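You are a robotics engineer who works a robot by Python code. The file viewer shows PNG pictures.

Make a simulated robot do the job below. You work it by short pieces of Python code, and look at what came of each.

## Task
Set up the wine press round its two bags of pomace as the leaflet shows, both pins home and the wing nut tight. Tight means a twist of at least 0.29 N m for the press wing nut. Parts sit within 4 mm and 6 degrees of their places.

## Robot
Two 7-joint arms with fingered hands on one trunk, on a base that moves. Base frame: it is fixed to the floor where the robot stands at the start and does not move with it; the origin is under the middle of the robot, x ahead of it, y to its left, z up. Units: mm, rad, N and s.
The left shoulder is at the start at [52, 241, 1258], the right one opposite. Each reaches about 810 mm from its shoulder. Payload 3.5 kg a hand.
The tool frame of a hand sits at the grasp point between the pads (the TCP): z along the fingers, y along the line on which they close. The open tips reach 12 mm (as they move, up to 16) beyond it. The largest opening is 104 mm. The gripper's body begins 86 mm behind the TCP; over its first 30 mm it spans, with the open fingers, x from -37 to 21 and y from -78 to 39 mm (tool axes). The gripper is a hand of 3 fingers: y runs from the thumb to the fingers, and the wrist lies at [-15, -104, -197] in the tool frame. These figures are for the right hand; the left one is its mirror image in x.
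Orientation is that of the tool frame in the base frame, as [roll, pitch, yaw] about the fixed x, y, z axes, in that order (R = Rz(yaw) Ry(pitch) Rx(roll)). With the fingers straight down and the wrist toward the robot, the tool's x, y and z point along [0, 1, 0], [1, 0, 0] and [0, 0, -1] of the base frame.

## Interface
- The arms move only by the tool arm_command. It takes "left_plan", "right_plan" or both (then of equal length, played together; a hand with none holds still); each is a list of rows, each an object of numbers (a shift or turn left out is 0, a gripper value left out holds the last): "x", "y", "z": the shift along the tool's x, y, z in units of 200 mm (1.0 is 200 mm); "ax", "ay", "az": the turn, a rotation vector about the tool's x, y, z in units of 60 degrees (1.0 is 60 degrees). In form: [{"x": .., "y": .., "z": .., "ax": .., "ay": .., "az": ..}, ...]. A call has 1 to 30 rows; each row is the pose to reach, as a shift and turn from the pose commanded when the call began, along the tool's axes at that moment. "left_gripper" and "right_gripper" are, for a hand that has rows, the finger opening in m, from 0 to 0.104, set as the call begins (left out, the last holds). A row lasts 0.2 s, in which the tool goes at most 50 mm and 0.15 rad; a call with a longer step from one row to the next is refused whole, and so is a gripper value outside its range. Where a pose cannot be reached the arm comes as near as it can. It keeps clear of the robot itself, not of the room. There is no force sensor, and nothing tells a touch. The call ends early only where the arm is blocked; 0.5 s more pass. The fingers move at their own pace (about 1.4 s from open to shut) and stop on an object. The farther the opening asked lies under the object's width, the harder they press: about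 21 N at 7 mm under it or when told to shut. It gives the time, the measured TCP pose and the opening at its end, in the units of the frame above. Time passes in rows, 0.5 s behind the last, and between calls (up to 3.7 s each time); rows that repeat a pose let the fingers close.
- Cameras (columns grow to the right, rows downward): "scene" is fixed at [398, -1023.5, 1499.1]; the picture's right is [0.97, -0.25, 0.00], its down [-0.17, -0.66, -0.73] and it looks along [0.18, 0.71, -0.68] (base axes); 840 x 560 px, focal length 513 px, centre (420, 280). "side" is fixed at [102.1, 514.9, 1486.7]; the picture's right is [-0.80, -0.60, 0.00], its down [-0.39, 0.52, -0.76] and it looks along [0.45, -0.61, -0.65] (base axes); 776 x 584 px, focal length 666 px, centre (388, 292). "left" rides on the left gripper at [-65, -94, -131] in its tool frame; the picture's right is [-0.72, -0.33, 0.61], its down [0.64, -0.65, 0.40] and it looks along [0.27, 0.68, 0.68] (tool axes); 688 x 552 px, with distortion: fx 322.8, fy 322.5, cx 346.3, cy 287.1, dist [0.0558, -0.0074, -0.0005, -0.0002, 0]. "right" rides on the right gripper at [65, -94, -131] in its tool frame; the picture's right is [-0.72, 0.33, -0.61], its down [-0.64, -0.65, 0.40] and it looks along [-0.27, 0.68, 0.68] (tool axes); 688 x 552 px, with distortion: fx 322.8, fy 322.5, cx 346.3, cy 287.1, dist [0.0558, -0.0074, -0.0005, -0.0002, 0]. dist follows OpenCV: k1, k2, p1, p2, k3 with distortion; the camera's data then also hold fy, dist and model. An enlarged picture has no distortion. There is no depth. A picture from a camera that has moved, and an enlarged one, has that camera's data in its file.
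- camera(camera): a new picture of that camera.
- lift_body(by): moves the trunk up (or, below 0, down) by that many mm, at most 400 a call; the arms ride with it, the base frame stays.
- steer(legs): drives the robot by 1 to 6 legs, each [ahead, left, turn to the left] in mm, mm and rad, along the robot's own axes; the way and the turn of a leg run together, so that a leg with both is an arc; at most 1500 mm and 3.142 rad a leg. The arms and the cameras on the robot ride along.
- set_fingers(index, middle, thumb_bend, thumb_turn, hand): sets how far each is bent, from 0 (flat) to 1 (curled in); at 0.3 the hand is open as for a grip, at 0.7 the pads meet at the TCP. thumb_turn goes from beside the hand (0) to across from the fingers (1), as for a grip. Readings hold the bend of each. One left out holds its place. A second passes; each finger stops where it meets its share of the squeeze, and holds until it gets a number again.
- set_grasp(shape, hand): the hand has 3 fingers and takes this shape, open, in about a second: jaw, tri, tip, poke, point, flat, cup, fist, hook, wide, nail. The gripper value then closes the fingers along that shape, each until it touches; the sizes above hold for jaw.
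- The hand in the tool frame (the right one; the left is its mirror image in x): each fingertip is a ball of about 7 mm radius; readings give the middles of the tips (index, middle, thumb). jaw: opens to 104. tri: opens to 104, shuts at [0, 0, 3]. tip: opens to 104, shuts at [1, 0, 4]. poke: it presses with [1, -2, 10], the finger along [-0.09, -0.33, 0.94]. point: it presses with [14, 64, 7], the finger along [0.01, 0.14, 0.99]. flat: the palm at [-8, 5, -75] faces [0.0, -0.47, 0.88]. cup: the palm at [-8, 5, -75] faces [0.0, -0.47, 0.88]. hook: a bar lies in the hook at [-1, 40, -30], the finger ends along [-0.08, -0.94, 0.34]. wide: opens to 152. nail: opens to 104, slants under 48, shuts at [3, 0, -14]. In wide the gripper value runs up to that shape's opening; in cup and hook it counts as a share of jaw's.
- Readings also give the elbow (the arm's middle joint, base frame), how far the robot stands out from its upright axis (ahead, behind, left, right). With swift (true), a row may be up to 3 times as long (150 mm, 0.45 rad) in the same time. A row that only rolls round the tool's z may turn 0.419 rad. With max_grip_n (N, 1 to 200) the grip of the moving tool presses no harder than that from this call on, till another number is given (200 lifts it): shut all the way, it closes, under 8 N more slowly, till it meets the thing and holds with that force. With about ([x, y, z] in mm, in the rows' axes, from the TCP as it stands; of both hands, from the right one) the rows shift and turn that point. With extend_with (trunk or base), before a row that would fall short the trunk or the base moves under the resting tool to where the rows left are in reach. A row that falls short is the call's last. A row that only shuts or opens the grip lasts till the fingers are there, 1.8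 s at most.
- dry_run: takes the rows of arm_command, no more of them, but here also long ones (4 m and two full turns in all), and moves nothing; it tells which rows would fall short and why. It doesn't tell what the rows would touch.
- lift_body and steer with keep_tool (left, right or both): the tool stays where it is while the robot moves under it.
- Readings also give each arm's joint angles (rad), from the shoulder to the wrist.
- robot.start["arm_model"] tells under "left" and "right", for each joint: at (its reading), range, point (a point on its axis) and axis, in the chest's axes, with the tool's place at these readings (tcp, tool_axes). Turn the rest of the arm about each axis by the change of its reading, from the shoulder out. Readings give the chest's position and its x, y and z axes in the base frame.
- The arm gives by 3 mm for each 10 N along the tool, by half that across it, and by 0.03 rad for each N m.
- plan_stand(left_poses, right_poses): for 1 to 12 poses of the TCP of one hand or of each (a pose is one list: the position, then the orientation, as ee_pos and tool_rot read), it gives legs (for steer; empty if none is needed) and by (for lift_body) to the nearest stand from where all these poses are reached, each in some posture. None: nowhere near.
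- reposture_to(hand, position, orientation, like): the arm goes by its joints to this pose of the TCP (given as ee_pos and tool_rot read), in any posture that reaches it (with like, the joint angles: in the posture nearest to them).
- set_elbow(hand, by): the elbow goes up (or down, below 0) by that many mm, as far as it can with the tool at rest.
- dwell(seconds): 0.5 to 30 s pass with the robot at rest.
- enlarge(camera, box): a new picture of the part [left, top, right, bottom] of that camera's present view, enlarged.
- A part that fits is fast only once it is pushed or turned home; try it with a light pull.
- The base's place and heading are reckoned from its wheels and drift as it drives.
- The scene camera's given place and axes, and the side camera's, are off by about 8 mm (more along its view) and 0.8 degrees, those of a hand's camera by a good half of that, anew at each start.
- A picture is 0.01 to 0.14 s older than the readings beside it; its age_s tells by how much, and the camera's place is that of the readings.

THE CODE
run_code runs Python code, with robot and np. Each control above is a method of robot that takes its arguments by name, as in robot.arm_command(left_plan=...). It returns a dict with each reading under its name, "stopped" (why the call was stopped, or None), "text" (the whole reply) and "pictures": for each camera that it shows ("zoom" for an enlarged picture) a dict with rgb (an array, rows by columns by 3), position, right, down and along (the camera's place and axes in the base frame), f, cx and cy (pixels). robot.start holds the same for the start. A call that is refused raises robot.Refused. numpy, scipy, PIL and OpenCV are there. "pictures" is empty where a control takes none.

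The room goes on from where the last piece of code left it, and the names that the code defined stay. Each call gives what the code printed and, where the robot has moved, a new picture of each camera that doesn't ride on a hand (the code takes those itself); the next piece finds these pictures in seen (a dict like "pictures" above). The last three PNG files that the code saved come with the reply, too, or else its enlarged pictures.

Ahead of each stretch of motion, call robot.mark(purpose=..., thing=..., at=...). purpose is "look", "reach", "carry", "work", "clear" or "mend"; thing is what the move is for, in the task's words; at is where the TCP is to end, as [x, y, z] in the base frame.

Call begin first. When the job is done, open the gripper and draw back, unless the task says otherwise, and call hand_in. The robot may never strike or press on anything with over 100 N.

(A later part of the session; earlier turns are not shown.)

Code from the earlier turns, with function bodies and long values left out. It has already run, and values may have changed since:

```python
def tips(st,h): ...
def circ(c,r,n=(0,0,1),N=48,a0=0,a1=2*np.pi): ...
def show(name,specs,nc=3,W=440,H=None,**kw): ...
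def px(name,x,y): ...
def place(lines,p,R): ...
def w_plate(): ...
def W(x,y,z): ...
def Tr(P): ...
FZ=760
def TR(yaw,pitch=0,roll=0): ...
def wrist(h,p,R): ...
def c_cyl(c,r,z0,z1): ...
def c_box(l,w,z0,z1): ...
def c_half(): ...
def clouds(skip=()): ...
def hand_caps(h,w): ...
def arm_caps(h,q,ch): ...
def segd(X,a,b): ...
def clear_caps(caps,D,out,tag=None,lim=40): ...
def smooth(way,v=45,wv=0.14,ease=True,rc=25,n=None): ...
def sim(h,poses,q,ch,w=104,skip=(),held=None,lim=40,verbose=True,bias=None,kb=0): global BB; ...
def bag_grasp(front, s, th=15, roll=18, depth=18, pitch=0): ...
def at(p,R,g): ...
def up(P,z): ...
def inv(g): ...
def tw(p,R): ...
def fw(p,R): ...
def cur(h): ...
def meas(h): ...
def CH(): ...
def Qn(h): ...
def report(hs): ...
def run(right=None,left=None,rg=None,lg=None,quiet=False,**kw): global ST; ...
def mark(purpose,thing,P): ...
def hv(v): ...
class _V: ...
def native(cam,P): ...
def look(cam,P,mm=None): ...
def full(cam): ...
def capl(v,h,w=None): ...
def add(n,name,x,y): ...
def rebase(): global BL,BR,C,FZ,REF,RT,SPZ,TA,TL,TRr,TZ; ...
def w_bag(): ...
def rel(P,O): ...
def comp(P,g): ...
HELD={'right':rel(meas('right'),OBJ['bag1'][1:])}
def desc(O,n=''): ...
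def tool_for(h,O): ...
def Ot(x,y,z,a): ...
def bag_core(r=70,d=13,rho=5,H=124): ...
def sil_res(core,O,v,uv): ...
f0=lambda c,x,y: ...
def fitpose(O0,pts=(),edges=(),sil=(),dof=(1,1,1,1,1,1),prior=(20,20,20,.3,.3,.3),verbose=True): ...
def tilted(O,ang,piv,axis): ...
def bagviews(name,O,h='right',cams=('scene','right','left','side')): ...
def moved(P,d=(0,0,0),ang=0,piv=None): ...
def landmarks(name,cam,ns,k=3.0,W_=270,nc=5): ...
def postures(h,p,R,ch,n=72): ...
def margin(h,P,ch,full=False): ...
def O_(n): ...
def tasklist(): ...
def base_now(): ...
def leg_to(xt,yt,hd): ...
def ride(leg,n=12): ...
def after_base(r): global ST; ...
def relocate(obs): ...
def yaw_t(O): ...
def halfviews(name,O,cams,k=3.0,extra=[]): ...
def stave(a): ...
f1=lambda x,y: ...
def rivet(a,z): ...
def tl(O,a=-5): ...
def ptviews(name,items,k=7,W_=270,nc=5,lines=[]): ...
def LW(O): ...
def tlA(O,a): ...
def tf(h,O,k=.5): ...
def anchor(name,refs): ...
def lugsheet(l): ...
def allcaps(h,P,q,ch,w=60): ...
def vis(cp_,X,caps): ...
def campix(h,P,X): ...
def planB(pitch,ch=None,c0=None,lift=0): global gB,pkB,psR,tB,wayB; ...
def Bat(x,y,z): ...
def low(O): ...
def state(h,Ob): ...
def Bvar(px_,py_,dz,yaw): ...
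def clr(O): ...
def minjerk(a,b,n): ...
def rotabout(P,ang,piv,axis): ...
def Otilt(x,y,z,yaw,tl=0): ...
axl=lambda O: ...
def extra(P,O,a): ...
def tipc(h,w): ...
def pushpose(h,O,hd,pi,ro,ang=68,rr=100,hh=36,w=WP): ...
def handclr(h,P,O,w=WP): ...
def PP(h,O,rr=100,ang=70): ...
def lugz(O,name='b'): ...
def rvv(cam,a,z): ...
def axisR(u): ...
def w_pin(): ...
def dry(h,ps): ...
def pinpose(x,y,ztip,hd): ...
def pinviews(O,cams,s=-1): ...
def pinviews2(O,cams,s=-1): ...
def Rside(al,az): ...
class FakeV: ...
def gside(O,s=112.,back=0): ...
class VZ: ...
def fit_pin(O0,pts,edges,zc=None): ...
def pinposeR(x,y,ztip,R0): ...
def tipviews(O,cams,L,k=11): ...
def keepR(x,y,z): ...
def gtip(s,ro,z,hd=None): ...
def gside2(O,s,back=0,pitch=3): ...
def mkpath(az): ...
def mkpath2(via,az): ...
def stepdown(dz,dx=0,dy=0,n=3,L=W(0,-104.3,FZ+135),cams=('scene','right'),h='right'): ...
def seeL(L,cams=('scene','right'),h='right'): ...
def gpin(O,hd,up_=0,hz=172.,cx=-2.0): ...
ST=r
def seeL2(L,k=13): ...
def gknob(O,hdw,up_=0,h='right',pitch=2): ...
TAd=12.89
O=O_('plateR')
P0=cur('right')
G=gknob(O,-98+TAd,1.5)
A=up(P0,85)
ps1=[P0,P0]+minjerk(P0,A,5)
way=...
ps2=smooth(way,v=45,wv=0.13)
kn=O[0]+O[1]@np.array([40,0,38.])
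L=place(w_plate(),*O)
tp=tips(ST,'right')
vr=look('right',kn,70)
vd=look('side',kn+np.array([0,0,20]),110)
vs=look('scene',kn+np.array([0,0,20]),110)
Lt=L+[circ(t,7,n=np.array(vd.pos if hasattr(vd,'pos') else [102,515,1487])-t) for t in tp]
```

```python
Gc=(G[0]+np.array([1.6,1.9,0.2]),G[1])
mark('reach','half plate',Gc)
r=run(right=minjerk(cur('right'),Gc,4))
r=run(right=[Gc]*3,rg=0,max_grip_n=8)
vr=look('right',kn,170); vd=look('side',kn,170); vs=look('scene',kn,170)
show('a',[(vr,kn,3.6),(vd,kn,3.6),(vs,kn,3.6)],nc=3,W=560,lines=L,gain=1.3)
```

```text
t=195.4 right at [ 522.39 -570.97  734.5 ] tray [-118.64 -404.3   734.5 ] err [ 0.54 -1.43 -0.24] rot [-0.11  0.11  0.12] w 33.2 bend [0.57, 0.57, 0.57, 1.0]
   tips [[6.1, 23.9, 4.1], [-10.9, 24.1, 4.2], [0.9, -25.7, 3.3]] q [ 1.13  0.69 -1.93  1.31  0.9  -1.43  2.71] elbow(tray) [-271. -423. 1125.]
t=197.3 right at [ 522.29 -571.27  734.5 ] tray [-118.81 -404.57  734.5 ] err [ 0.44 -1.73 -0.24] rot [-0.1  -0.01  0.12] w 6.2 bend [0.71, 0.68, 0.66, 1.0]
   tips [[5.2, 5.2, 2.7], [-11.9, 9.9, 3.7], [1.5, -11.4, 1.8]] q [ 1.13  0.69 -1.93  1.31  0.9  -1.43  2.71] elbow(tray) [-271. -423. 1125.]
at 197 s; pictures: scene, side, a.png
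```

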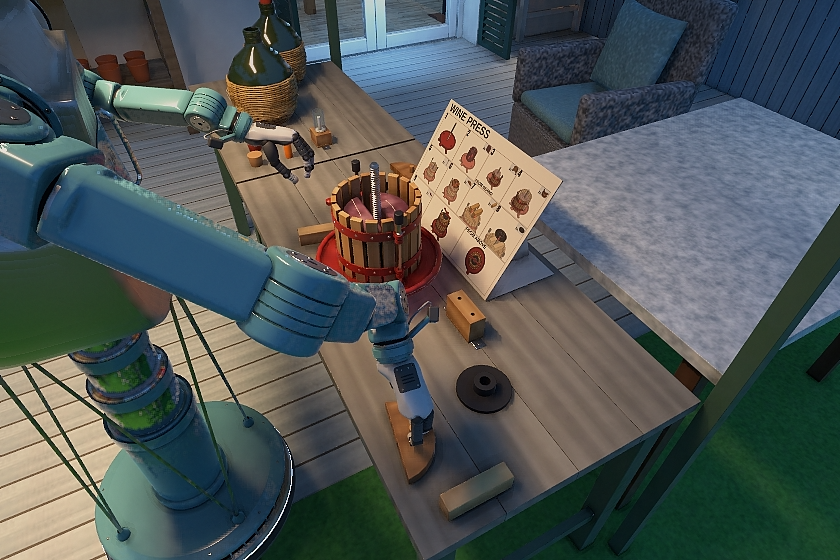

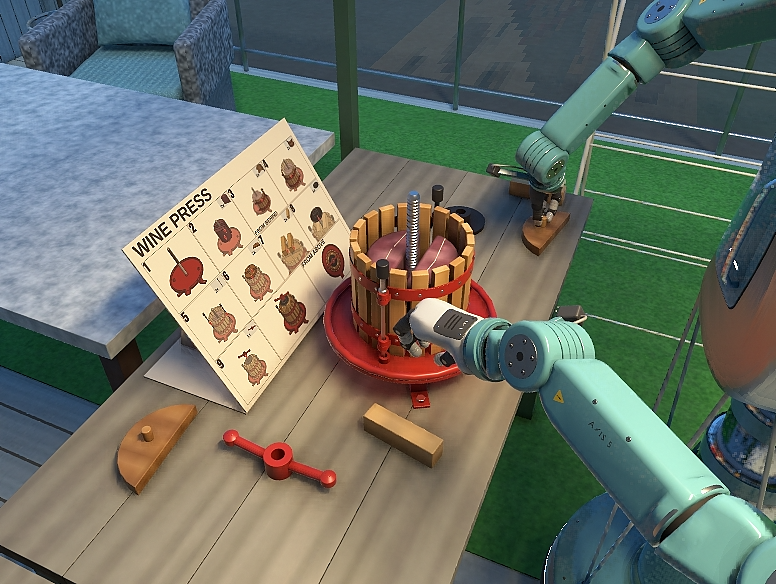

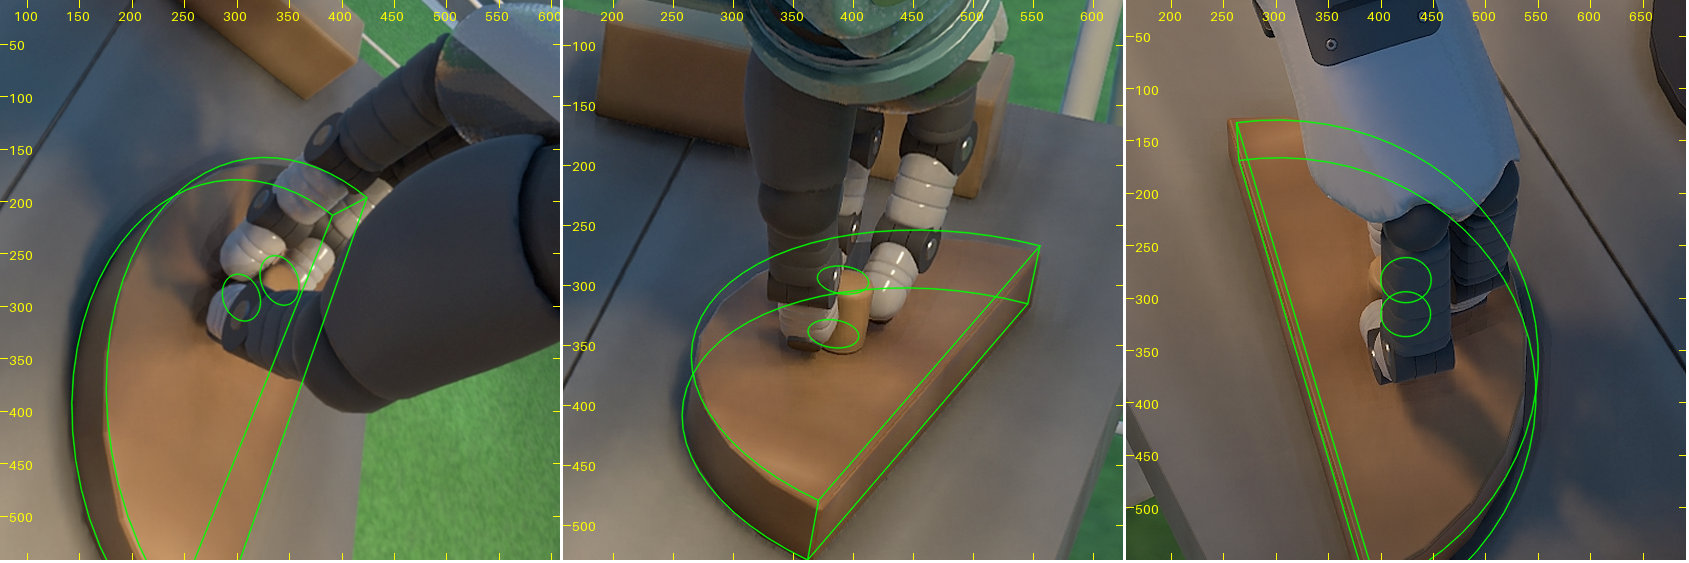

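```python
P=cur('right')
G2=(P[0]+P[1]@np.array([-3.6,-0.5,0]),P[1])
mark('mend','half plate',G2)
r=run(right=[P,G2,G2],rg=20)
r=run(right=[G2]*3,rg=6,max_grip_n=7)
def circum(st,h):
    t=np.array(st[h+'_fingertips'])[:,:2]
    A=2*(t[1:]-t[0]); b=(t[1:]**2).sum(1)-(t[0]**2).sum()
    c=np.linalg.solve(A,b); return c.round(1),np.linalg.norm(t[0]-c).round(1)
print(circum(ST,'right'))
vr=look('right',kn,170); vd=look('side',kn,170); vs=look('scene',kn,170)
show('a',[(vr,kn,3.6),(vd,kn,3.6),(vs,kn,3.6)],nc=3,W=560,lines=L,gain=1.3)
```

```text
t=199.0 right at [ 516.89 -570.56  732.9 ] tray [-123.91 -402.67  732.9 ] err [-1.33 -1.21 -1.82] rot [-0.05  0.11  0.18] w 20.7 bend [0.62, 0.62, 0.62, 1.0]
   tips [[6.0, 17.0, 3.5], [-11.9, 17.0, 3.6], [-0.2, -18.4, 3.7]] q [ 1.13  0.69 -1.93  1.33  0.9  -1.43  2.72] elbow(tray) [-274. -422. 1124.]
t=200.8 right at [ 517.29 -570.36  733.  ] tray [-123.48 -402.57  733.  ] err [-0.92 -1.01 -1.72] rot [0.02 0.   0.06] w 8.9 bend [0.69, 0.69, 0.66, 1.0]
   tips [[5.6, 8.1, 3.7], [-10.9, 8.9, 3.1], [0.4, -12.7, 2.9]] q [ 1.13  0.69 -1.93  1.33  0.9  -1.43  2.72] elbow(tray) [-274. -422. 1124.]
(array([-3.1, -0.8]), np.float64(12.4))
at 201 s; pictures: scene, side, a.png
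```

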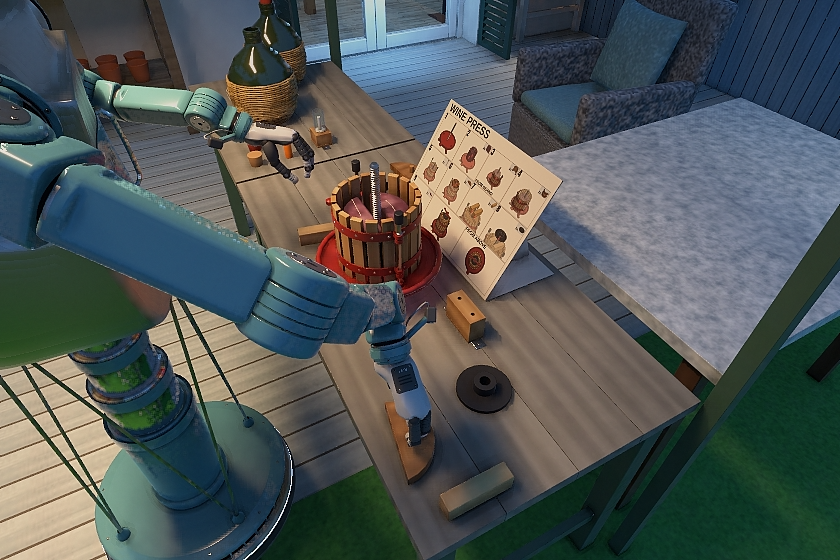

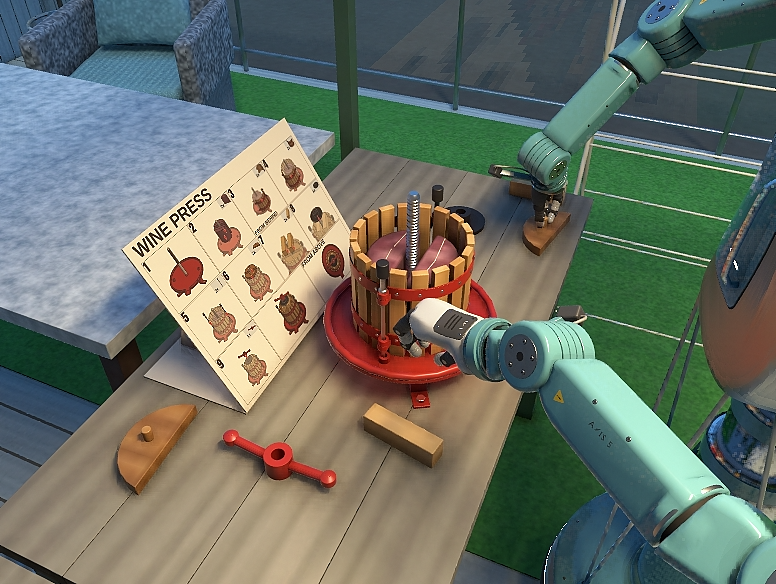

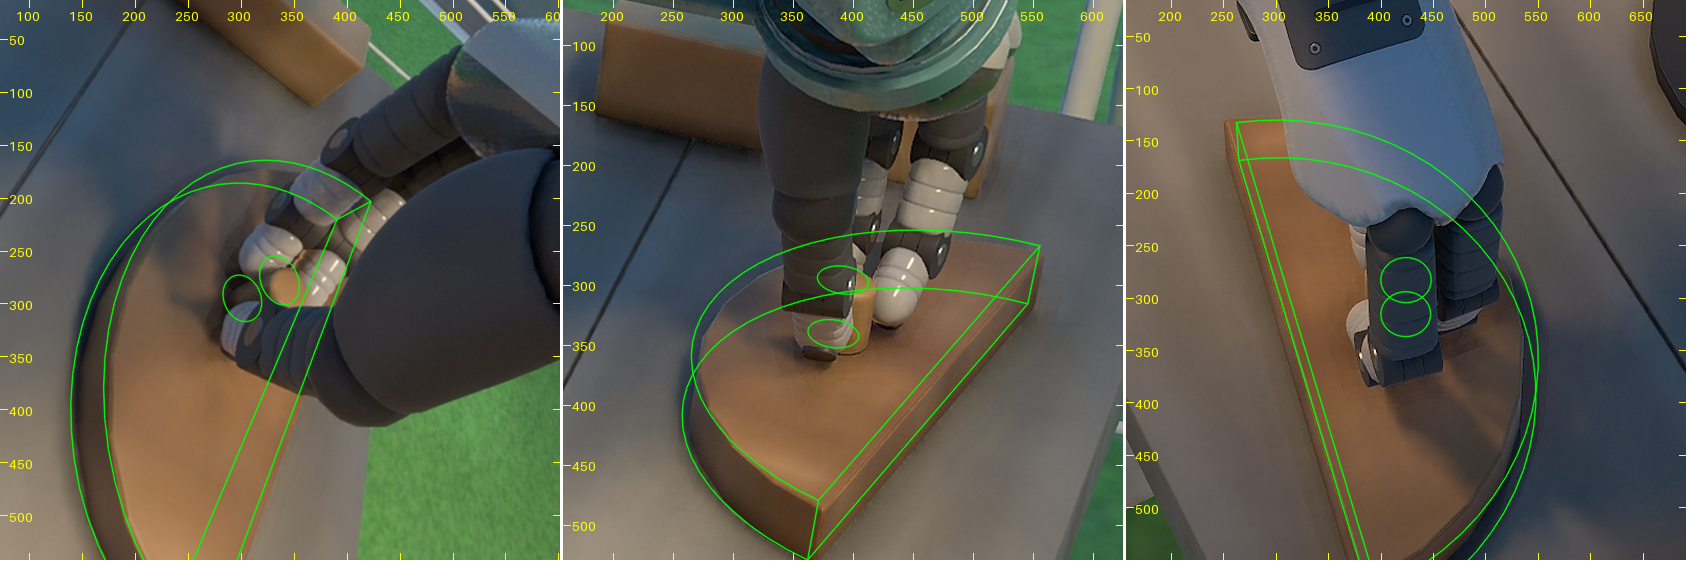

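```python
M=meas('right')
kw_=M[0]+M[1]@np.array([-3.1,-0.8,0]); kw_[2]=700.2
Op=(kw_-O[1]@np.array([40,0,0]),O[1]); desc(Op)
HELD['right']=rel(M,Op)
print(HELD['right'], np.abs(comp(Op,HELD['right'])[0]-M[0]).max())
def headof(P): 
    y=P[1][:,1]; return np.degrees(np.arctan2(y[1],y[0]))-TAd
T1=tool_for('right',Ot(-4,0,932-FZ,180)); print(Tr(T1[0]),headof(T1))
P0=cur('right')
h0=headof(P0); h1=headof(T1)
way=[P0,up(P0,70),(W(-135,-330,900),TR(h0+25+TAd)),(W(-150,-200,985),TR(h0+80+TAd)),(W(-140,-70,1000),TR(h0+140+TAd)),(W(-95,-10,995),TR(h1-8+TAd)),up(T1,22),T1]
ps=smooth(way,v=40,wv=0.125)
out=sim('right',ps,Qn('right'),CH(),9,held=('plateR',*HELD['right']),skip=())
print(len(ps))
```

```text
tray pos [-165.7  -393.69  700.2 ] above floor -60.2 yaw -11.04 up axis (deg, tray x,y) [0. 0.]
(array([-43.04,  -4.1 ,  32.68]), array([[ 1.  ,  0.05,  0.  ],
       [ 0.05, -1.  ,  0.03],
       [ 0.  , -0.03, -1.  ]])) 86.02330026010867
[-47.14   0.63 964.8 ] 93.10128901174943
right rows 31 ikerr 0.1 q_end [ 1.6   0.34 -1.82  1.33  2.11 -0.79 -0.89] margin [1.04 0.74 0.45 0.08 0.75 0.26 0.27] elbow_end(tray) [-192. -322. 1233.] maxdq 0.36
    [(5.6, 'plateR-spindle', 30), (11.9, 'plateR-halfB', 30), (21.4, 'plateR-halfA', 30), (22.8, 'tip-spindle', 30), (23.9, 'plateR-pin1', 30), (23.9, 'plateR-pin2', 30), (27.7, 'mid-spindle', 30), (34.3, 'thb-spindle', 30), (39.8, 'tip-halfB', 30)]
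31
at 201 s; pictures: none, as the robot has not moved
```

```python
print([ (j['range']) for j in robot.start['arm_model']['right']['joints']] if 'joints' in robot.start['arm_model']['right'] else robot.start['arm_model']['right'])
print(type(out[0]),type(out[1]))
qs=out[0] if np.ndim(out[0])==2 else None
print(np.round(out[0],2) if not isinstance(out[0],dict) else out[0])
d=dry('right',ps[:30])
```

```text
{'at': [0.22253, 0.6716, 0.04974, 2.48832, 0.62675, -1.83504, 0.50859], 'range': [[-1.15192, 2.96706], [-0.40143, 2.56563], [-2.56563, 2.56563], [0.03491, 2.51327], [-2.86234, 2.86234], [-2.00713, 2.00713], [-3.00197, 3.00197]], 'point': [[20.0, -173.5, 0.0], [20.0, -240.5, 0.0], [35.6, -296.8, -69.1], [99.9, -429.3, -223.1], [165.1, -399.1, -163.1], [250.4, -310.1, -19.5], [287.3, -310.1, -60.3]], 'axis': [[0.0, -1.0, 0.0], [-0.9754, 0.0, -0.2206], [0.1727, -0.6223, -0.7635], [-0.1856, -0.7818, 0.5952], [0.4507, 0.4705, 0.7586], [0.3618, -0.8732, 0.3266], [0.6701, 0.0, -0.7423]], 'slides': [False, False, False, False, False, False, False], 'tcp': [371.9, -295.0, -206.7], 'tool_axes': [[-0.0004, 1.0, -0.0004], [0.9961, 0.0004, 0.0884], [0.0884, -0.0003, -0.9961]]}
<class 'numpy.ndarray'> <class 'dict'>
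[ 1.6   0.34 -1.82  1.33  2.11 -0.79 -0.89]
right hand would fall short: row 28, 29, 30 (row 28: joint 2, 7 at its end (1 is at the shoulder); short by 6.0 mm and 2.793 rad; another posture of the arm reaches the last pose; with extend_with the robot looks for a place from which the rows are in reach)
right fingertips at the last pose, as now bent (base frame): [[491.0, -151.0, 970.0], [508.0, -146.0, 971.0], [503.0, -170.0, 971.0]]
at 201 s; pictures: scene, side
```

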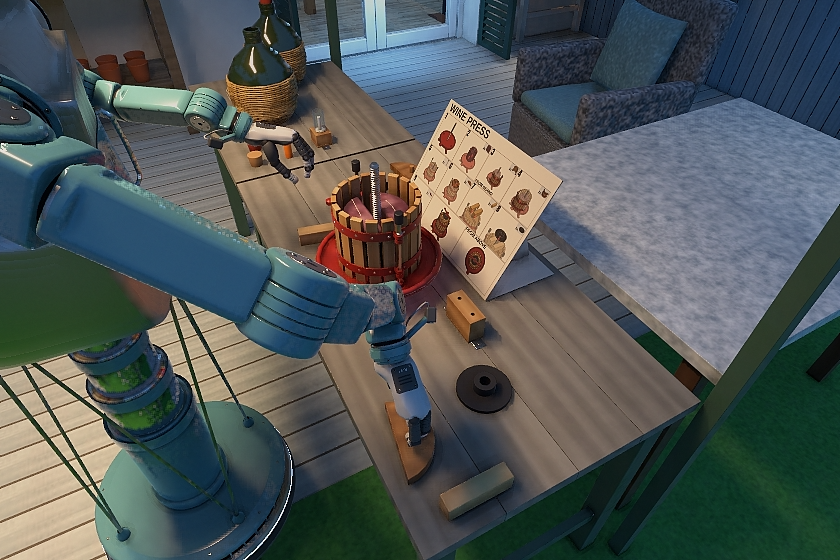

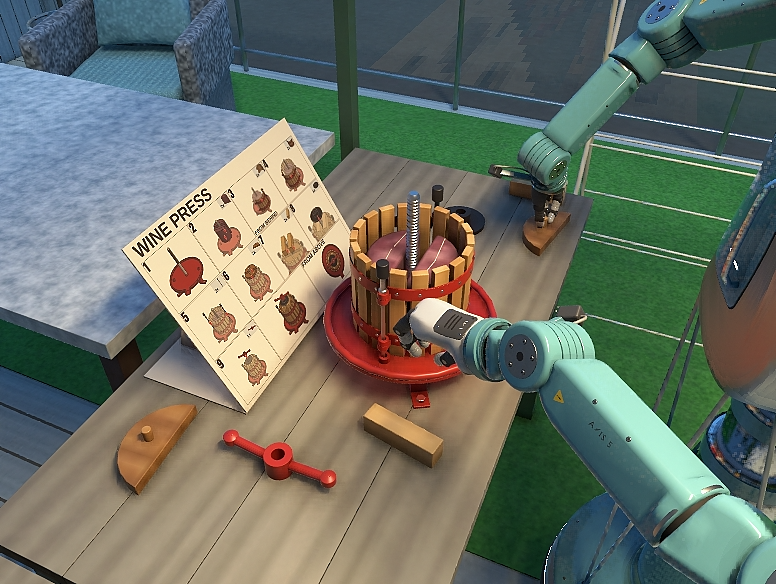

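```python
def qpath(h,ps,q=None,ch=None,w=20):
    q=Qn(h) if q is None else q; ch=CH() if ch is None else ch; Q=[]
    for p in ps:
        q=sim(h,[p],q,ch,w,verbose=False)[0]; Q.append(q)
    return np.array(Q)
way=[P0,up(P0,70),(W(-115,-340,890),TR(h0+25+TAd)),(W(-105,-230,985),TR(h0+75+TAd)),(W(-115,-110,1000),TR(h0+130+TAd)),(W(-95,-25,990),TR(h0+172+TAd))]
ps=smooth(way,v=40,wv=0.13)
out=sim('right',ps,Qn('right'),CH(),9,held=('plateR',*HELD['right']),skip=())
print(qpath('right',ps).round(2)[::2])
d=dry('right',ps)
ps2=smooth([way[-1],up(T1,18),T1],v=25,wv=0.1)
T2=tool_for('right',Ot(-2,0,885-FZ,180))
out=sim('right',ps2+minjerk(T1,T2,4),out[0],CH(),9,held=('plateR',*HELD['right']),skip=())
```

```text
right rows 27 ikerr 0.1 q_end [ 1.84  0.49 -2.04  1.81  1.64 -0.52 -0.  ] margin [1.1  0.89 0.5  0.2  1.22 0.33 0.27] elbow_end(tray) [-208. -368. 1295.] maxdq 0.26
    [(26.6, 'plateR-spindle', 23), (31.3, 'plateR-pin1', 19), (34.9, 'plateR-halfB', 26)]
[[ 1.17  0.74 -1.92  1.41  0.91 -1.48  2.73]
 [ 1.31  0.84 -1.92  1.68  0.91 -1.61  2.7 ]
 [ 1.42  0.88 -1.93  1.9   0.85 -1.67  2.58]
 [ 1.51  0.89 -1.94  2.06  0.81 -1.68  2.44]
 [ 1.58  0.89 -1.95  2.16  0.77 -1.65  2.28]
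 [ 1.65  0.88 -1.94  2.24  0.75 -1.59  2.1 ]
 [ 1.71  0.88 -1.93  2.29  0.76 -1.5   1.91]
 [ 1.73  0.86 -1.94  2.31  0.73 -1.37  1.74]
 [ 1.76  0.84 -1.95  2.3   0.74 -1.22  1.55]
 [ 1.78  0.8  -1.95  2.27  0.79 -1.06  1.35]
 [ 1.81  0.74 -1.97  2.19  0.89 -0.87  1.1 ]
 [ 1.84  0.66 -2.01  2.06  1.07 -0.68  0.77]
 [ 1.87  0.54 -2.07  1.9   1.43 -0.52  0.3 ]
 [ 1.84  0.49 -2.04  1.81  1.64 -0.52 -0.  ]]
every row is in reach
right fingertips at the last pose, as now bent (base frame): [[455.0, -183.0, 985.0], [472.0, -184.0, 986.0], [460.0, -205.0, 986.0]]
right rows 10 ikerr 0.1 q_end [ 1.47  0.31 -1.78  1.24  2.06 -0.78 -0.96] margin [1.16 0.71 0.57 0.76 0.8  1.2  2.04] elbow_end(tray) [-195. -313. 1198.] maxdq 0.25
    [(1.0, 'plateR-halfB', 7), (1.9, 'plateR-bag1', 9), (3.7, 'plateR-spindle', 9), (12.1, 'idx-halfB', 9), (12.1, 'palm-spindle', 9), (13.4, 'tip-halfB', 9), (15.6, 'plateR-halfA', 9), (21.0, 'tip-spindle', 9), (21.9, 'tip-bag1', 9)]
at 201 s; pictures: scene, side
```

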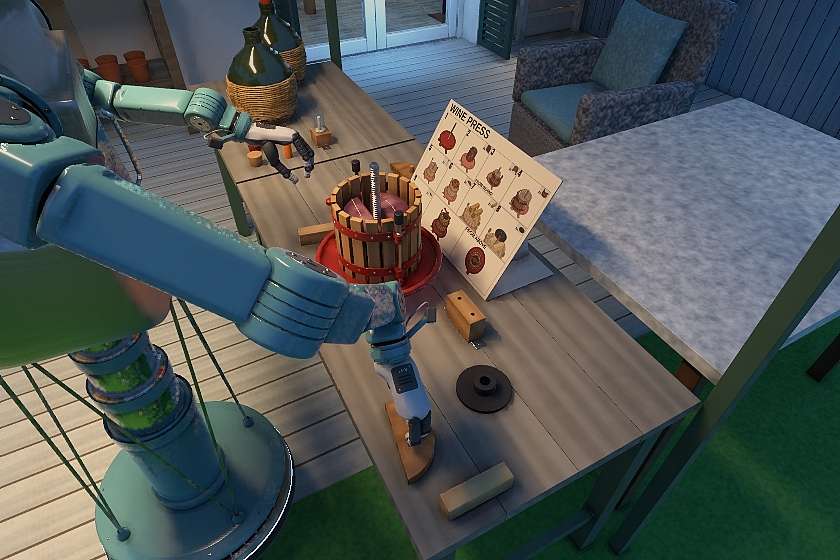

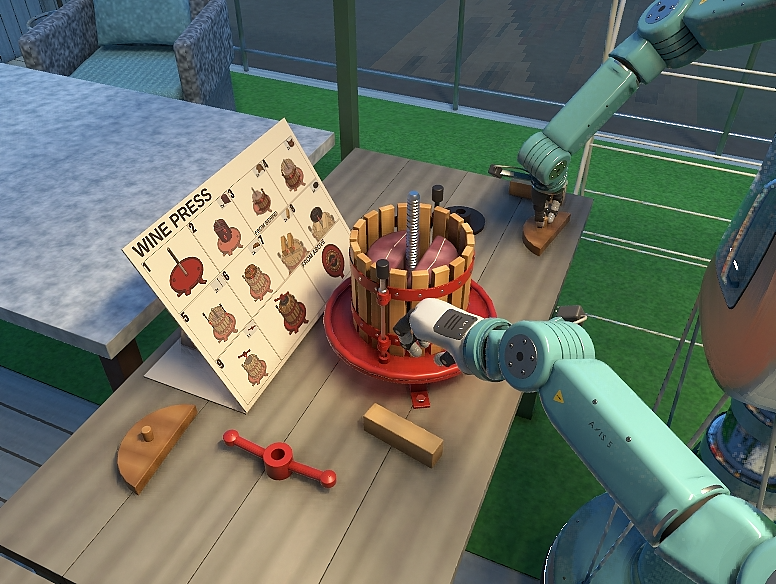

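```python
mark('carry','half plate',T2)
A=up(P0,55)
r=run(right=minjerk(P0,A,4))
print(circum(ST,'right'))
Oh=comp(meas('right'),HELD['right']); kn=Oh[0]+Oh[1]@np.array([40,0,20.]); L=place(w_plate(),*Oh)
vr=look('right',kn,200); vd=look('side',kn,170); vs=look('scene',kn,170)
show('a',[(vr,kn,3.),(vd,kn,3.6),(vs,kn,3.3)],nc=3,W=560,lines=L,gain=1.3)
```

```text
t=202.1 right at [ 518.3  -569.26  788.3 ] tray [-122.26 -401.72  788.3 ] err [ 0.08  0.09 -1.42] rot [0.02 0.   0.12] w 6.2 bend [0.69, 0.69, 0.66, 1.0]
   tips [[5.6, 8.1, 3.7], [-10.6, 9.1, 4.4], [0.2, -12.1, 3.0]] q [ 1.22  0.8  -1.89  1.53  0.91 -1.56  2.73] elbow(tray) [-281. -447. 1154.]
(array([-3.1, -0.4]), np.float64(12.1))
at 202 s; pictures: scene, side, a.png
```

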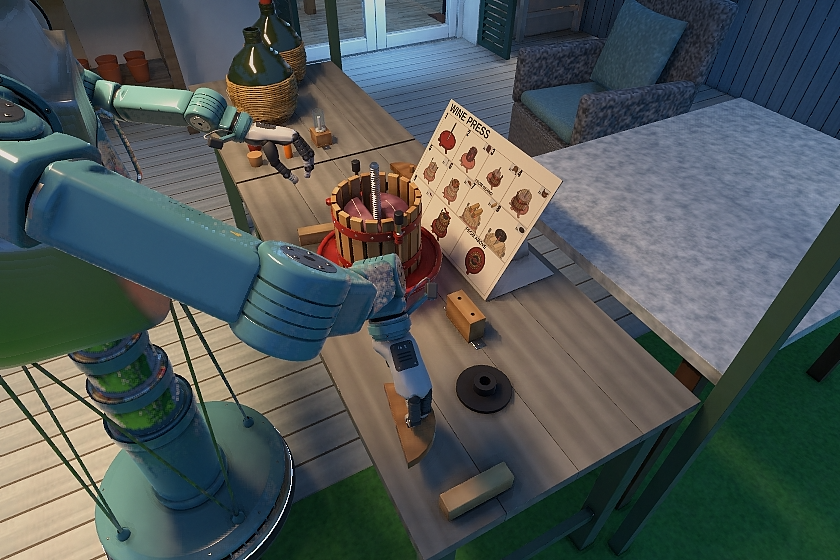

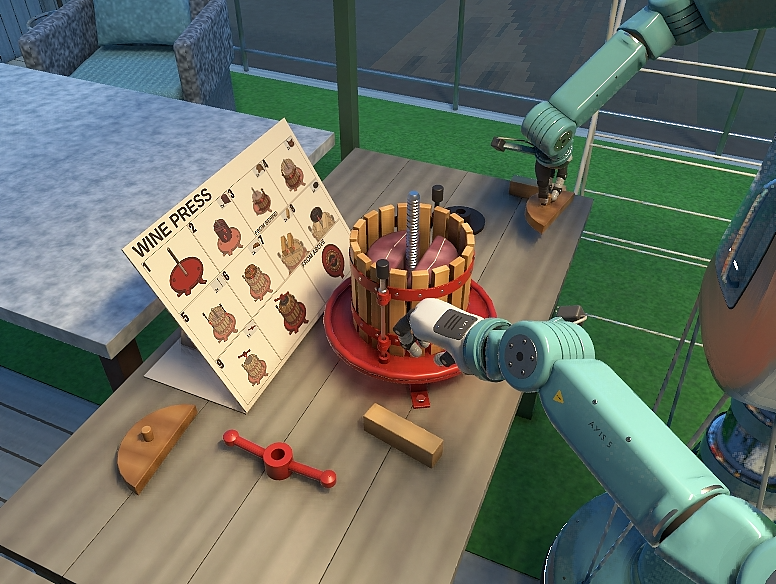

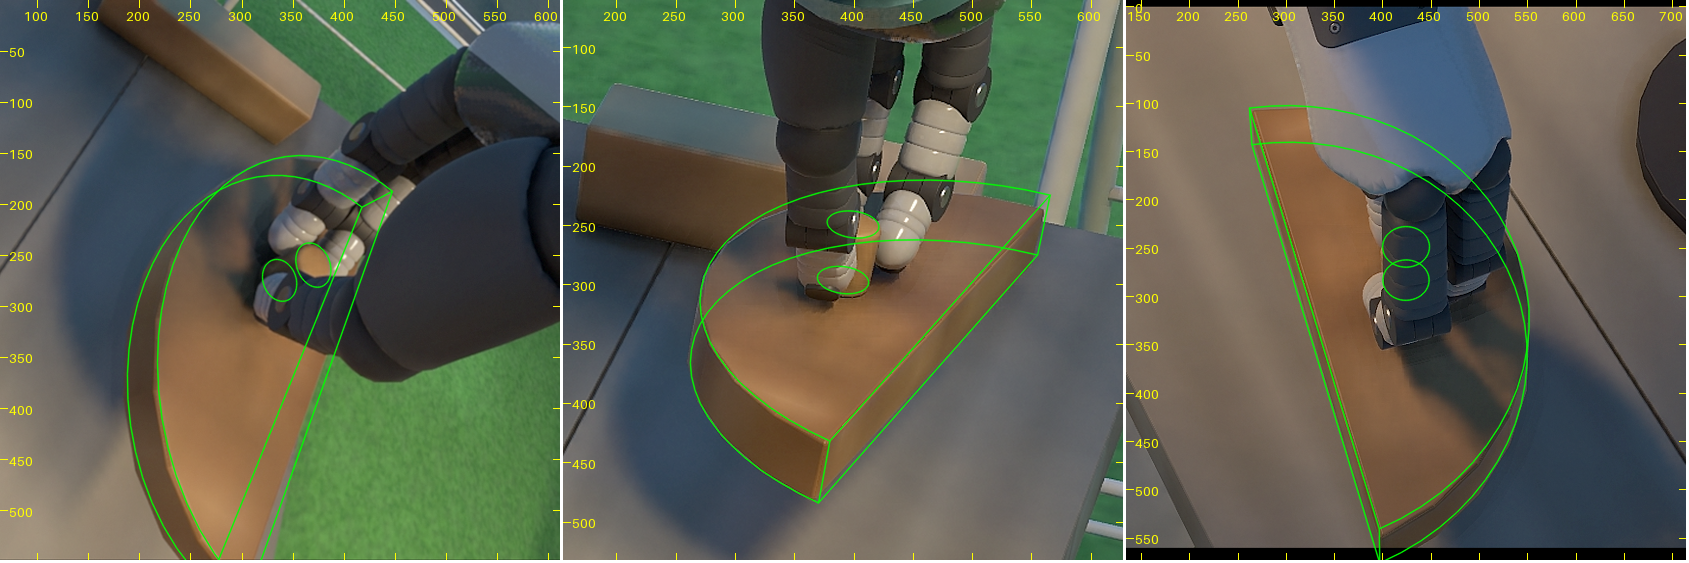

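```python
P0=cur('right')
way=[P0,(W(-118,-375,850),TR(h0+8+TAd)),(W(-112,-320,915),TR(h0+35+TAd)),(W(-105,-230,990),TR(h0+78+TAd)),(W(-112,-110,1000),TR(h0+132+TAd)),(W(-80,-18,985),TR(h0+178+TAd))]
ps=smooth(way,v=40,wv=0.13)
out=sim('right',ps,Qn('right'),CH(),9,held=('plateR',*HELD['right']),skip=())
if len(ps)<=30:
    r=run(right=ps)
    print(circum(ST,'right'))
    Oh=comp(meas('right'),HELD['right']); kn=Oh[0]+Oh[1]@np.array([40,0,20.]); L=place(w_plate(),*Oh); desc(Oh)
    vr=look('right',kn,230); vd=look('side',kn,170); vs=look('scene',kn,170); vl=look('left',kn,200)
    show('a',[(vr,kn,2.8),(vd,kn,3.6),(vs,kn,3.3)]+([(vl,kn,3)] if vl is not None else []),nc=2,W=660,lines=L,gain=1.3)
```

```text
right rows 26 ikerr 0.1 q_end [ 1.75  0.47 -1.94  1.68  1.81 -0.61 -0.31] margin [1.13 0.87 0.53 0.2  1.05 0.31 0.29] elbow_end(tray) [-203. -360. 1273.] maxdq 0.31
    [(17.9, 'plateR-spindle', 22), (29.1, 'plateR-pin1', 18), (30.1, 'plateR-halfB', 25)]
t=207.9 right at [ 472.78 -186.44  984.8 ] tray [-81.23 -18.39 984.8 ] err [-1.11 -0.66 -0.2 ] rot [ 0.2   0.18 -0.43] w 5.4 bend [0.68, 0.68, 0.66, 1.0]
   tips [[5.6, 8.1, 3.7], [-10.6, 9.1, 4.4], [0.1, -13.4, 3.2]] q [ 1.74  0.47 -1.94  1.68  1.8  -0.6  -0.3 ] elbow(tray) [-202. -360. 1273.]
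chest moved [-2.1 -1.7  2.3]
(array([-3.1, -1.1]), np.float64(12.7))
 tray pos [-39.72 -30.08 951.98] above floor 191.5 yaw 166.48 up axis (deg, tray x,y) [0.49 1.72]
at 208 s; pictures: scene, side, a.png
```

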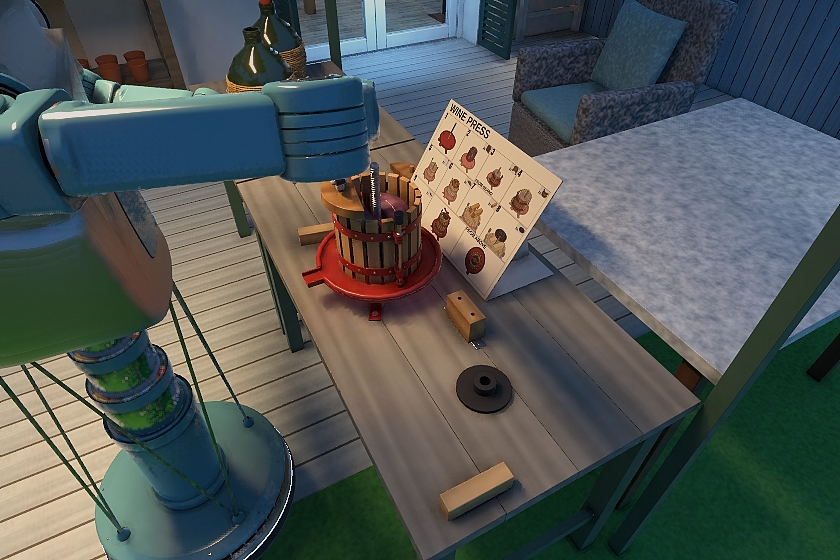

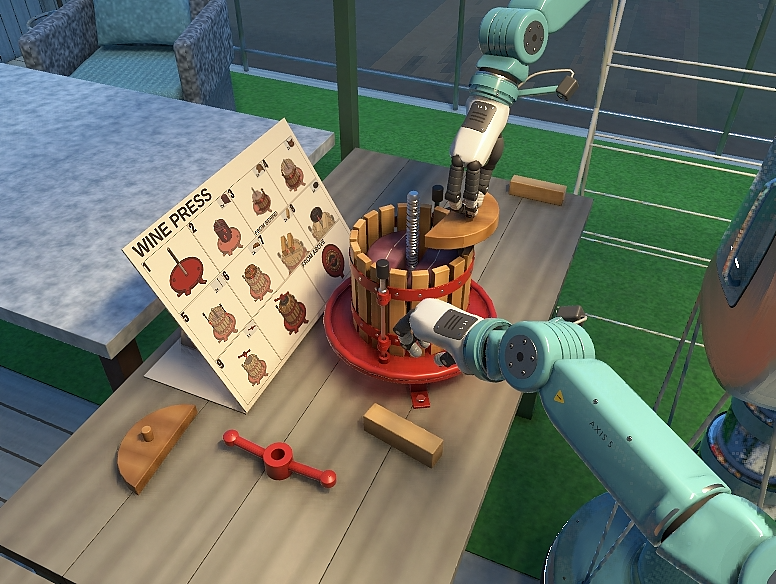

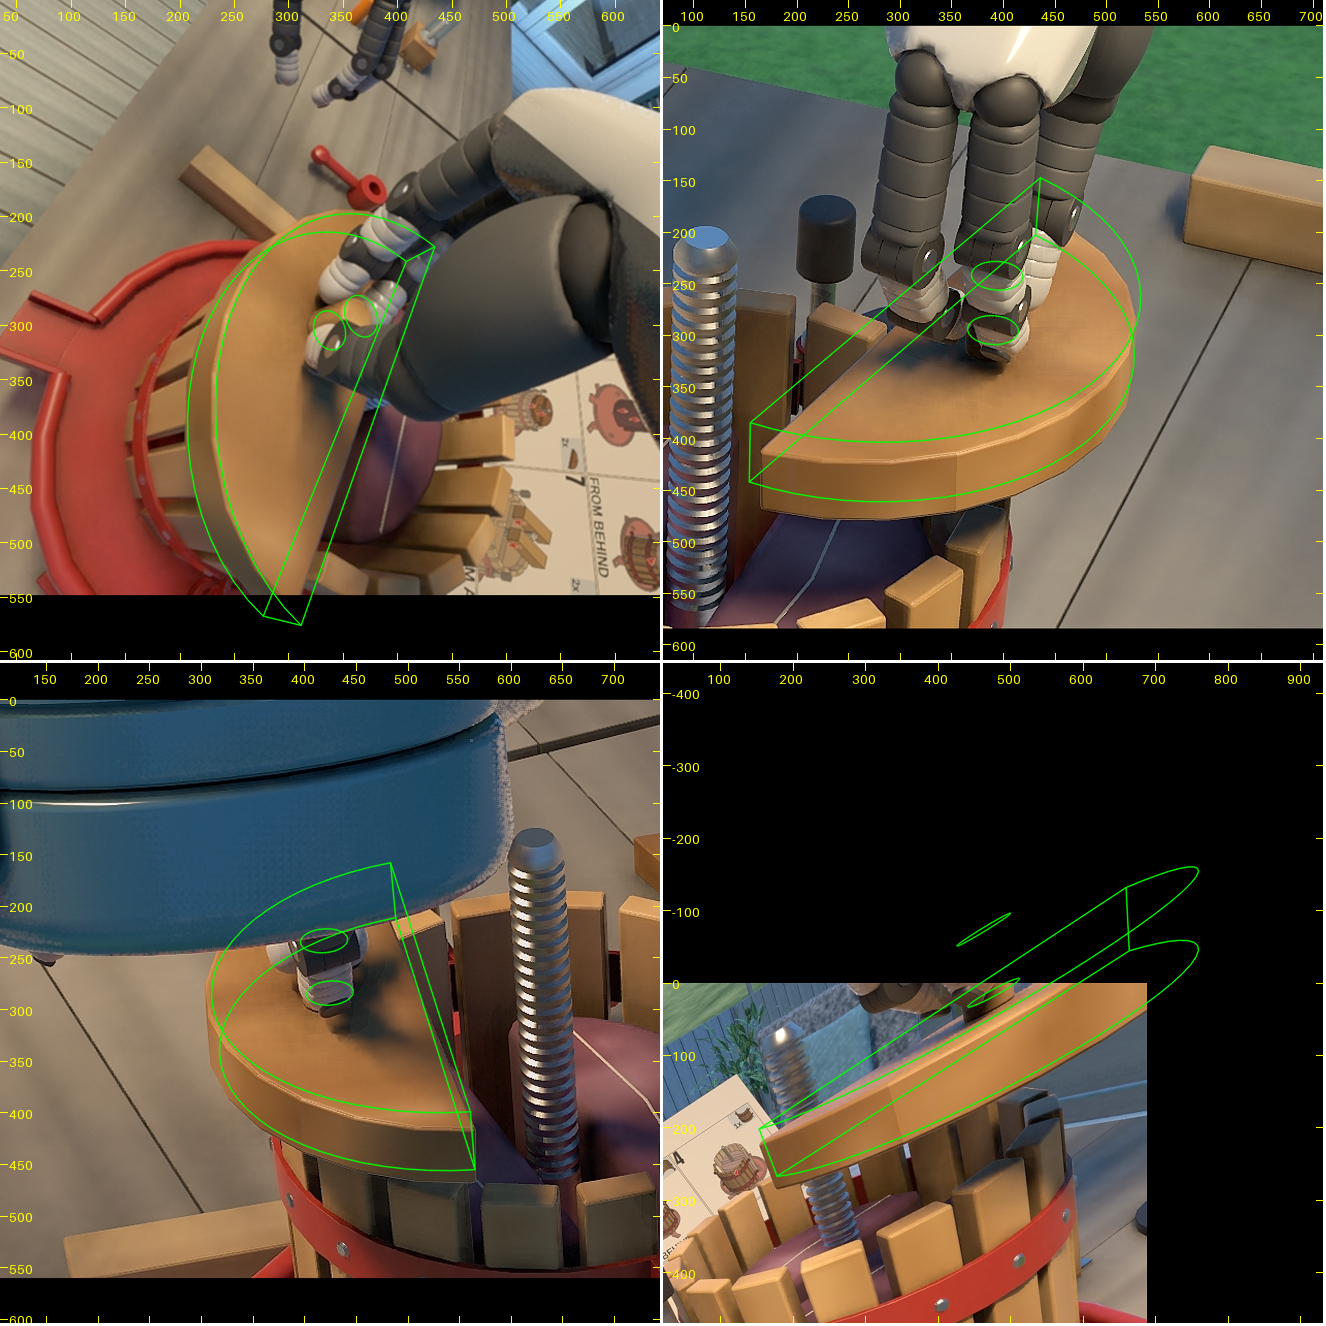

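```python
print(fitpose.__doc__)
c=fitpose.__code__
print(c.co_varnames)
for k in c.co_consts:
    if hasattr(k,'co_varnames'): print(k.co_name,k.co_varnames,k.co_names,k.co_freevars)
wp=w_plate(); print([np.array(x).shape for x in wp]); print([np.round(np.array(x)[[0,-1]],1).tolist() for x in wp])
show('b',[(vd,Oh[0]+Oh[1]@np.array([18,-70,5.]),8),(vd,Oh[0]+Oh[1]@np.array([65,15,15.]),6),(vs,Oh[0]+Oh[1]@np.array([18,70,5.]),8),(vs,Oh[0]+Oh[1]@np.array([60,20,15.]),6),(vr,Oh[0]+Oh[1]@np.array([25,50,15.]),4),(vr,Oh[0]+Oh[1]@np.array([40,-15,25.]),6)],nc=3,W=540,gain=1.3)
```

```text
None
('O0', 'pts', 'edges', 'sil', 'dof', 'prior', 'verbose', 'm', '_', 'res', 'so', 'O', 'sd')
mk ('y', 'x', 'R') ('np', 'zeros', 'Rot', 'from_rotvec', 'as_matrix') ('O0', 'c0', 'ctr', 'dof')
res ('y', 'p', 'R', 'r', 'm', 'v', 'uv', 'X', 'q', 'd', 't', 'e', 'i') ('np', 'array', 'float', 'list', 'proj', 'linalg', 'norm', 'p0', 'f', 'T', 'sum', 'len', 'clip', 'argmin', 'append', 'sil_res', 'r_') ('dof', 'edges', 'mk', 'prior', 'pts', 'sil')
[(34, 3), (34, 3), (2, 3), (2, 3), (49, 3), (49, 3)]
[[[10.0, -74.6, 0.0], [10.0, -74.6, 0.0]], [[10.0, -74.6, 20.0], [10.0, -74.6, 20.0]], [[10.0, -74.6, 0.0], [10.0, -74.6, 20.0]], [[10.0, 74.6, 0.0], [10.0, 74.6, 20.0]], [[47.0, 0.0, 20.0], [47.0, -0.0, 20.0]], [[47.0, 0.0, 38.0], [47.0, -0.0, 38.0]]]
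at 208 s; pictures: b.png
```

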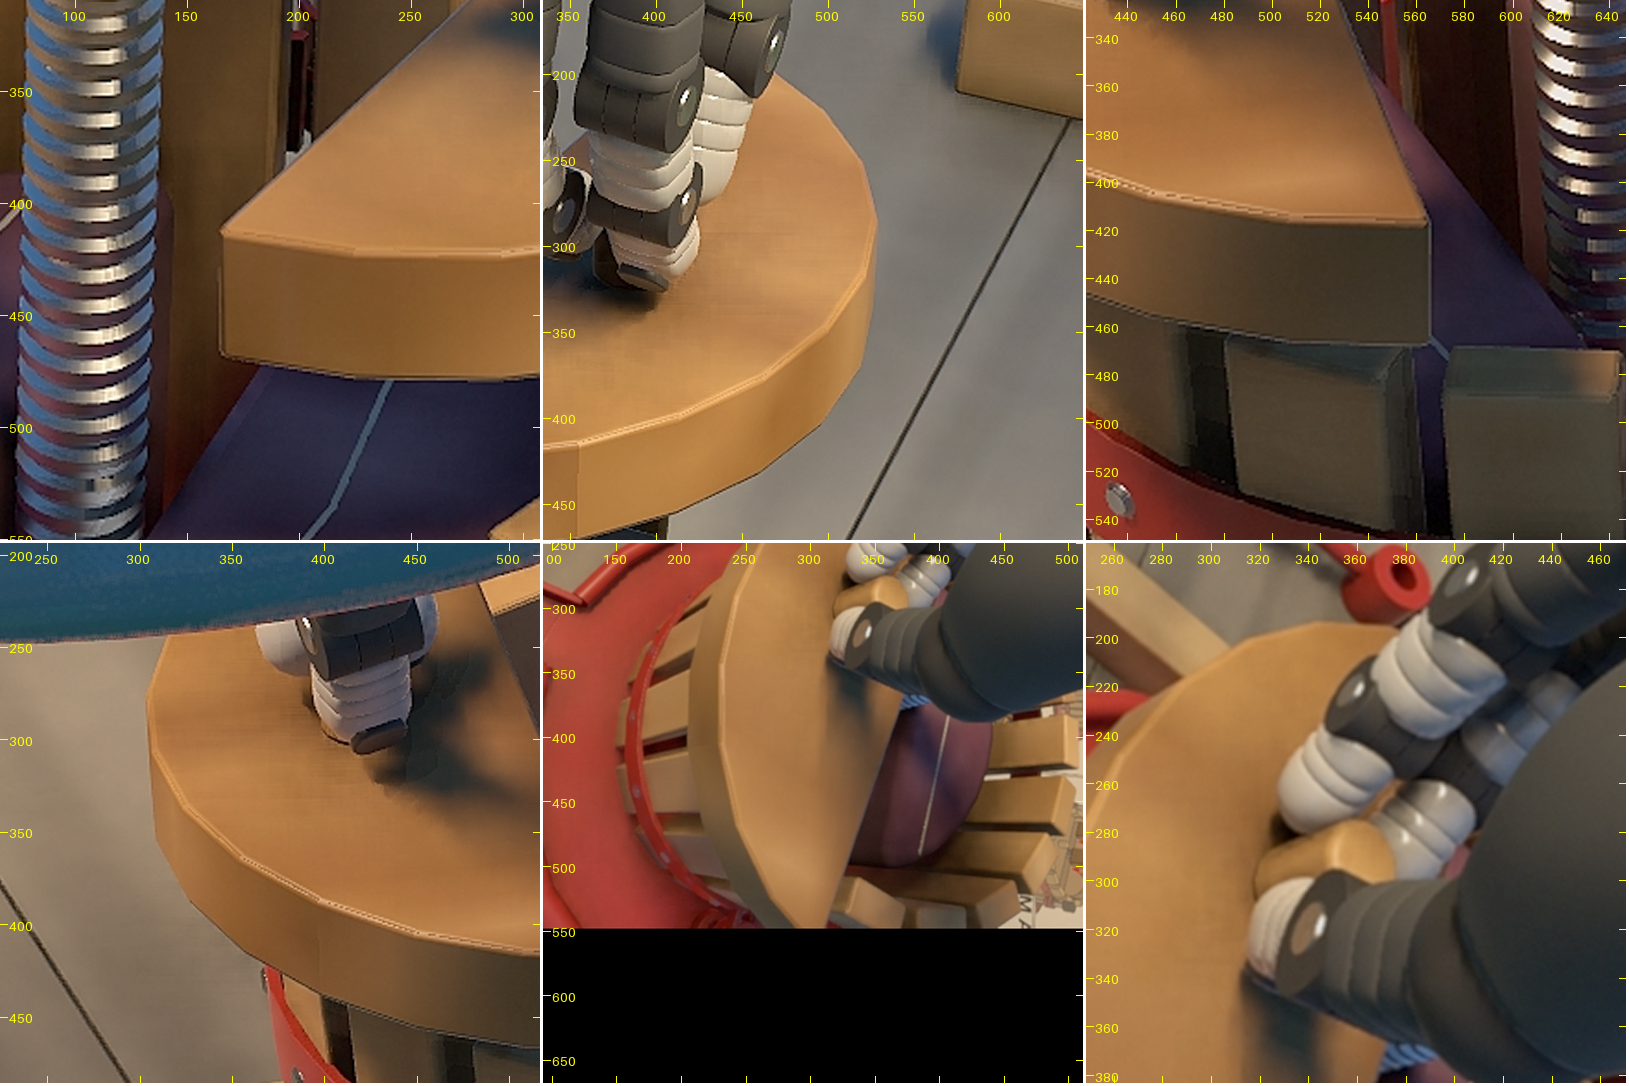

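```python
def dense(a,b,n=60): return np.linspace(a,b,n)
aa=np.linspace(-np.arccos(10/75.3),np.arccos(10/75.3),120)
arcT=np.c_[75*np.cos(aa),75*np.sin(aa),20+0*aa]; arcB=np.c_[75*np.cos(aa),75*np.sin(aa),0*aa]
flT=dense([10,-74.6,20],[10,74.6,20]); flB=dense([10,-74.6,0],[10,74.6,0])
pts=[([10,-74.3,20],*px('b',220,231)),([10,-74.3,0],*px('b',220,355)),([10,74.3,20],*px('b',1429,221)),([10,74.3,0],*px('b',1430,343)),
     ([10,-74.3,20],*px('a',762,1145)),([10,-74.3,0],*px('a',776,1188))]
edges=[(flT,*px('b',460,5)),(flT,*px('b',1338,5)),(arcT,*px('b',877,220)),(arcT,*px('b',824,110)),(arcB,*px('b',822,425)),(arcB,*px('b',760,472)),(arcB,*px('b',440,379)),
       (arcT,*px('b',148,700)),(arcB,*px('b',190,900)),(arcB,*px('b',320,1000)),(flT,*px('b',900,712)),(flT,*px('b',828,915)),(arcB,*px('b',689,740)),(arcB,*px('b',728,872)),(arcT,*px('b',1320,623)),(arcT,*px('b',1185,680))]
Of=fitpose(Oh,pts=pts,edges=edges)
if isinstance(Of,tuple) and np.shape(Of[0])!=(3,): Of=Of[0]
desc(Of); desc(Oh)
g=rel(meas('right'),Of); print('knob top in tool',(g[0]+g[1]@np.array([40,0,38.])).round(1), 'was',(HELD['right'][0]+HELD['right'][1]@np.array([40,0,38.])).round(1))
show('c',[(vr,kn,2.8),(vd,kn,3.6),(vs,kn,3.3)],nc=3,W=560,lines=place(w_plate(),*Of),gain=1.3)
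```

```text
fit res [-0.5 -1.  -0.1  0.2  0.3 -0.5  0.2  0.7 -0.8 -1.   1.1  1.4  0.3  1.1  0.1 -0.3 -0.  -0.3 -0.4  0.2 -0.3  0.3 -0.6 -0.  -0.4 -0.  -0.7 -0.2] sd [0.13 0.16 0.17] [0.18 0.39 0.14]
 tray pos [-41.48 -25.02 944.97] above floor 184.5 yaw 169.20 up axis (deg, tray x,y) [ 3.6  -0.57]
 tray pos [-41.48 -25.02 944.97] above floor 184.5 yaw 169.20 up axis (deg, tray x,y) [ 3.6  -0.57]
 tray pos [-39.72 -30.08 951.98] above floor 191.5 yaw 166.48 up axis (deg, tray x,y) [0.49 1.72]
knob top in tool [-2.8  1.  -0.6] was [-3.1 -0.6 -5.2]
at 208 s; pictures: c.png
```

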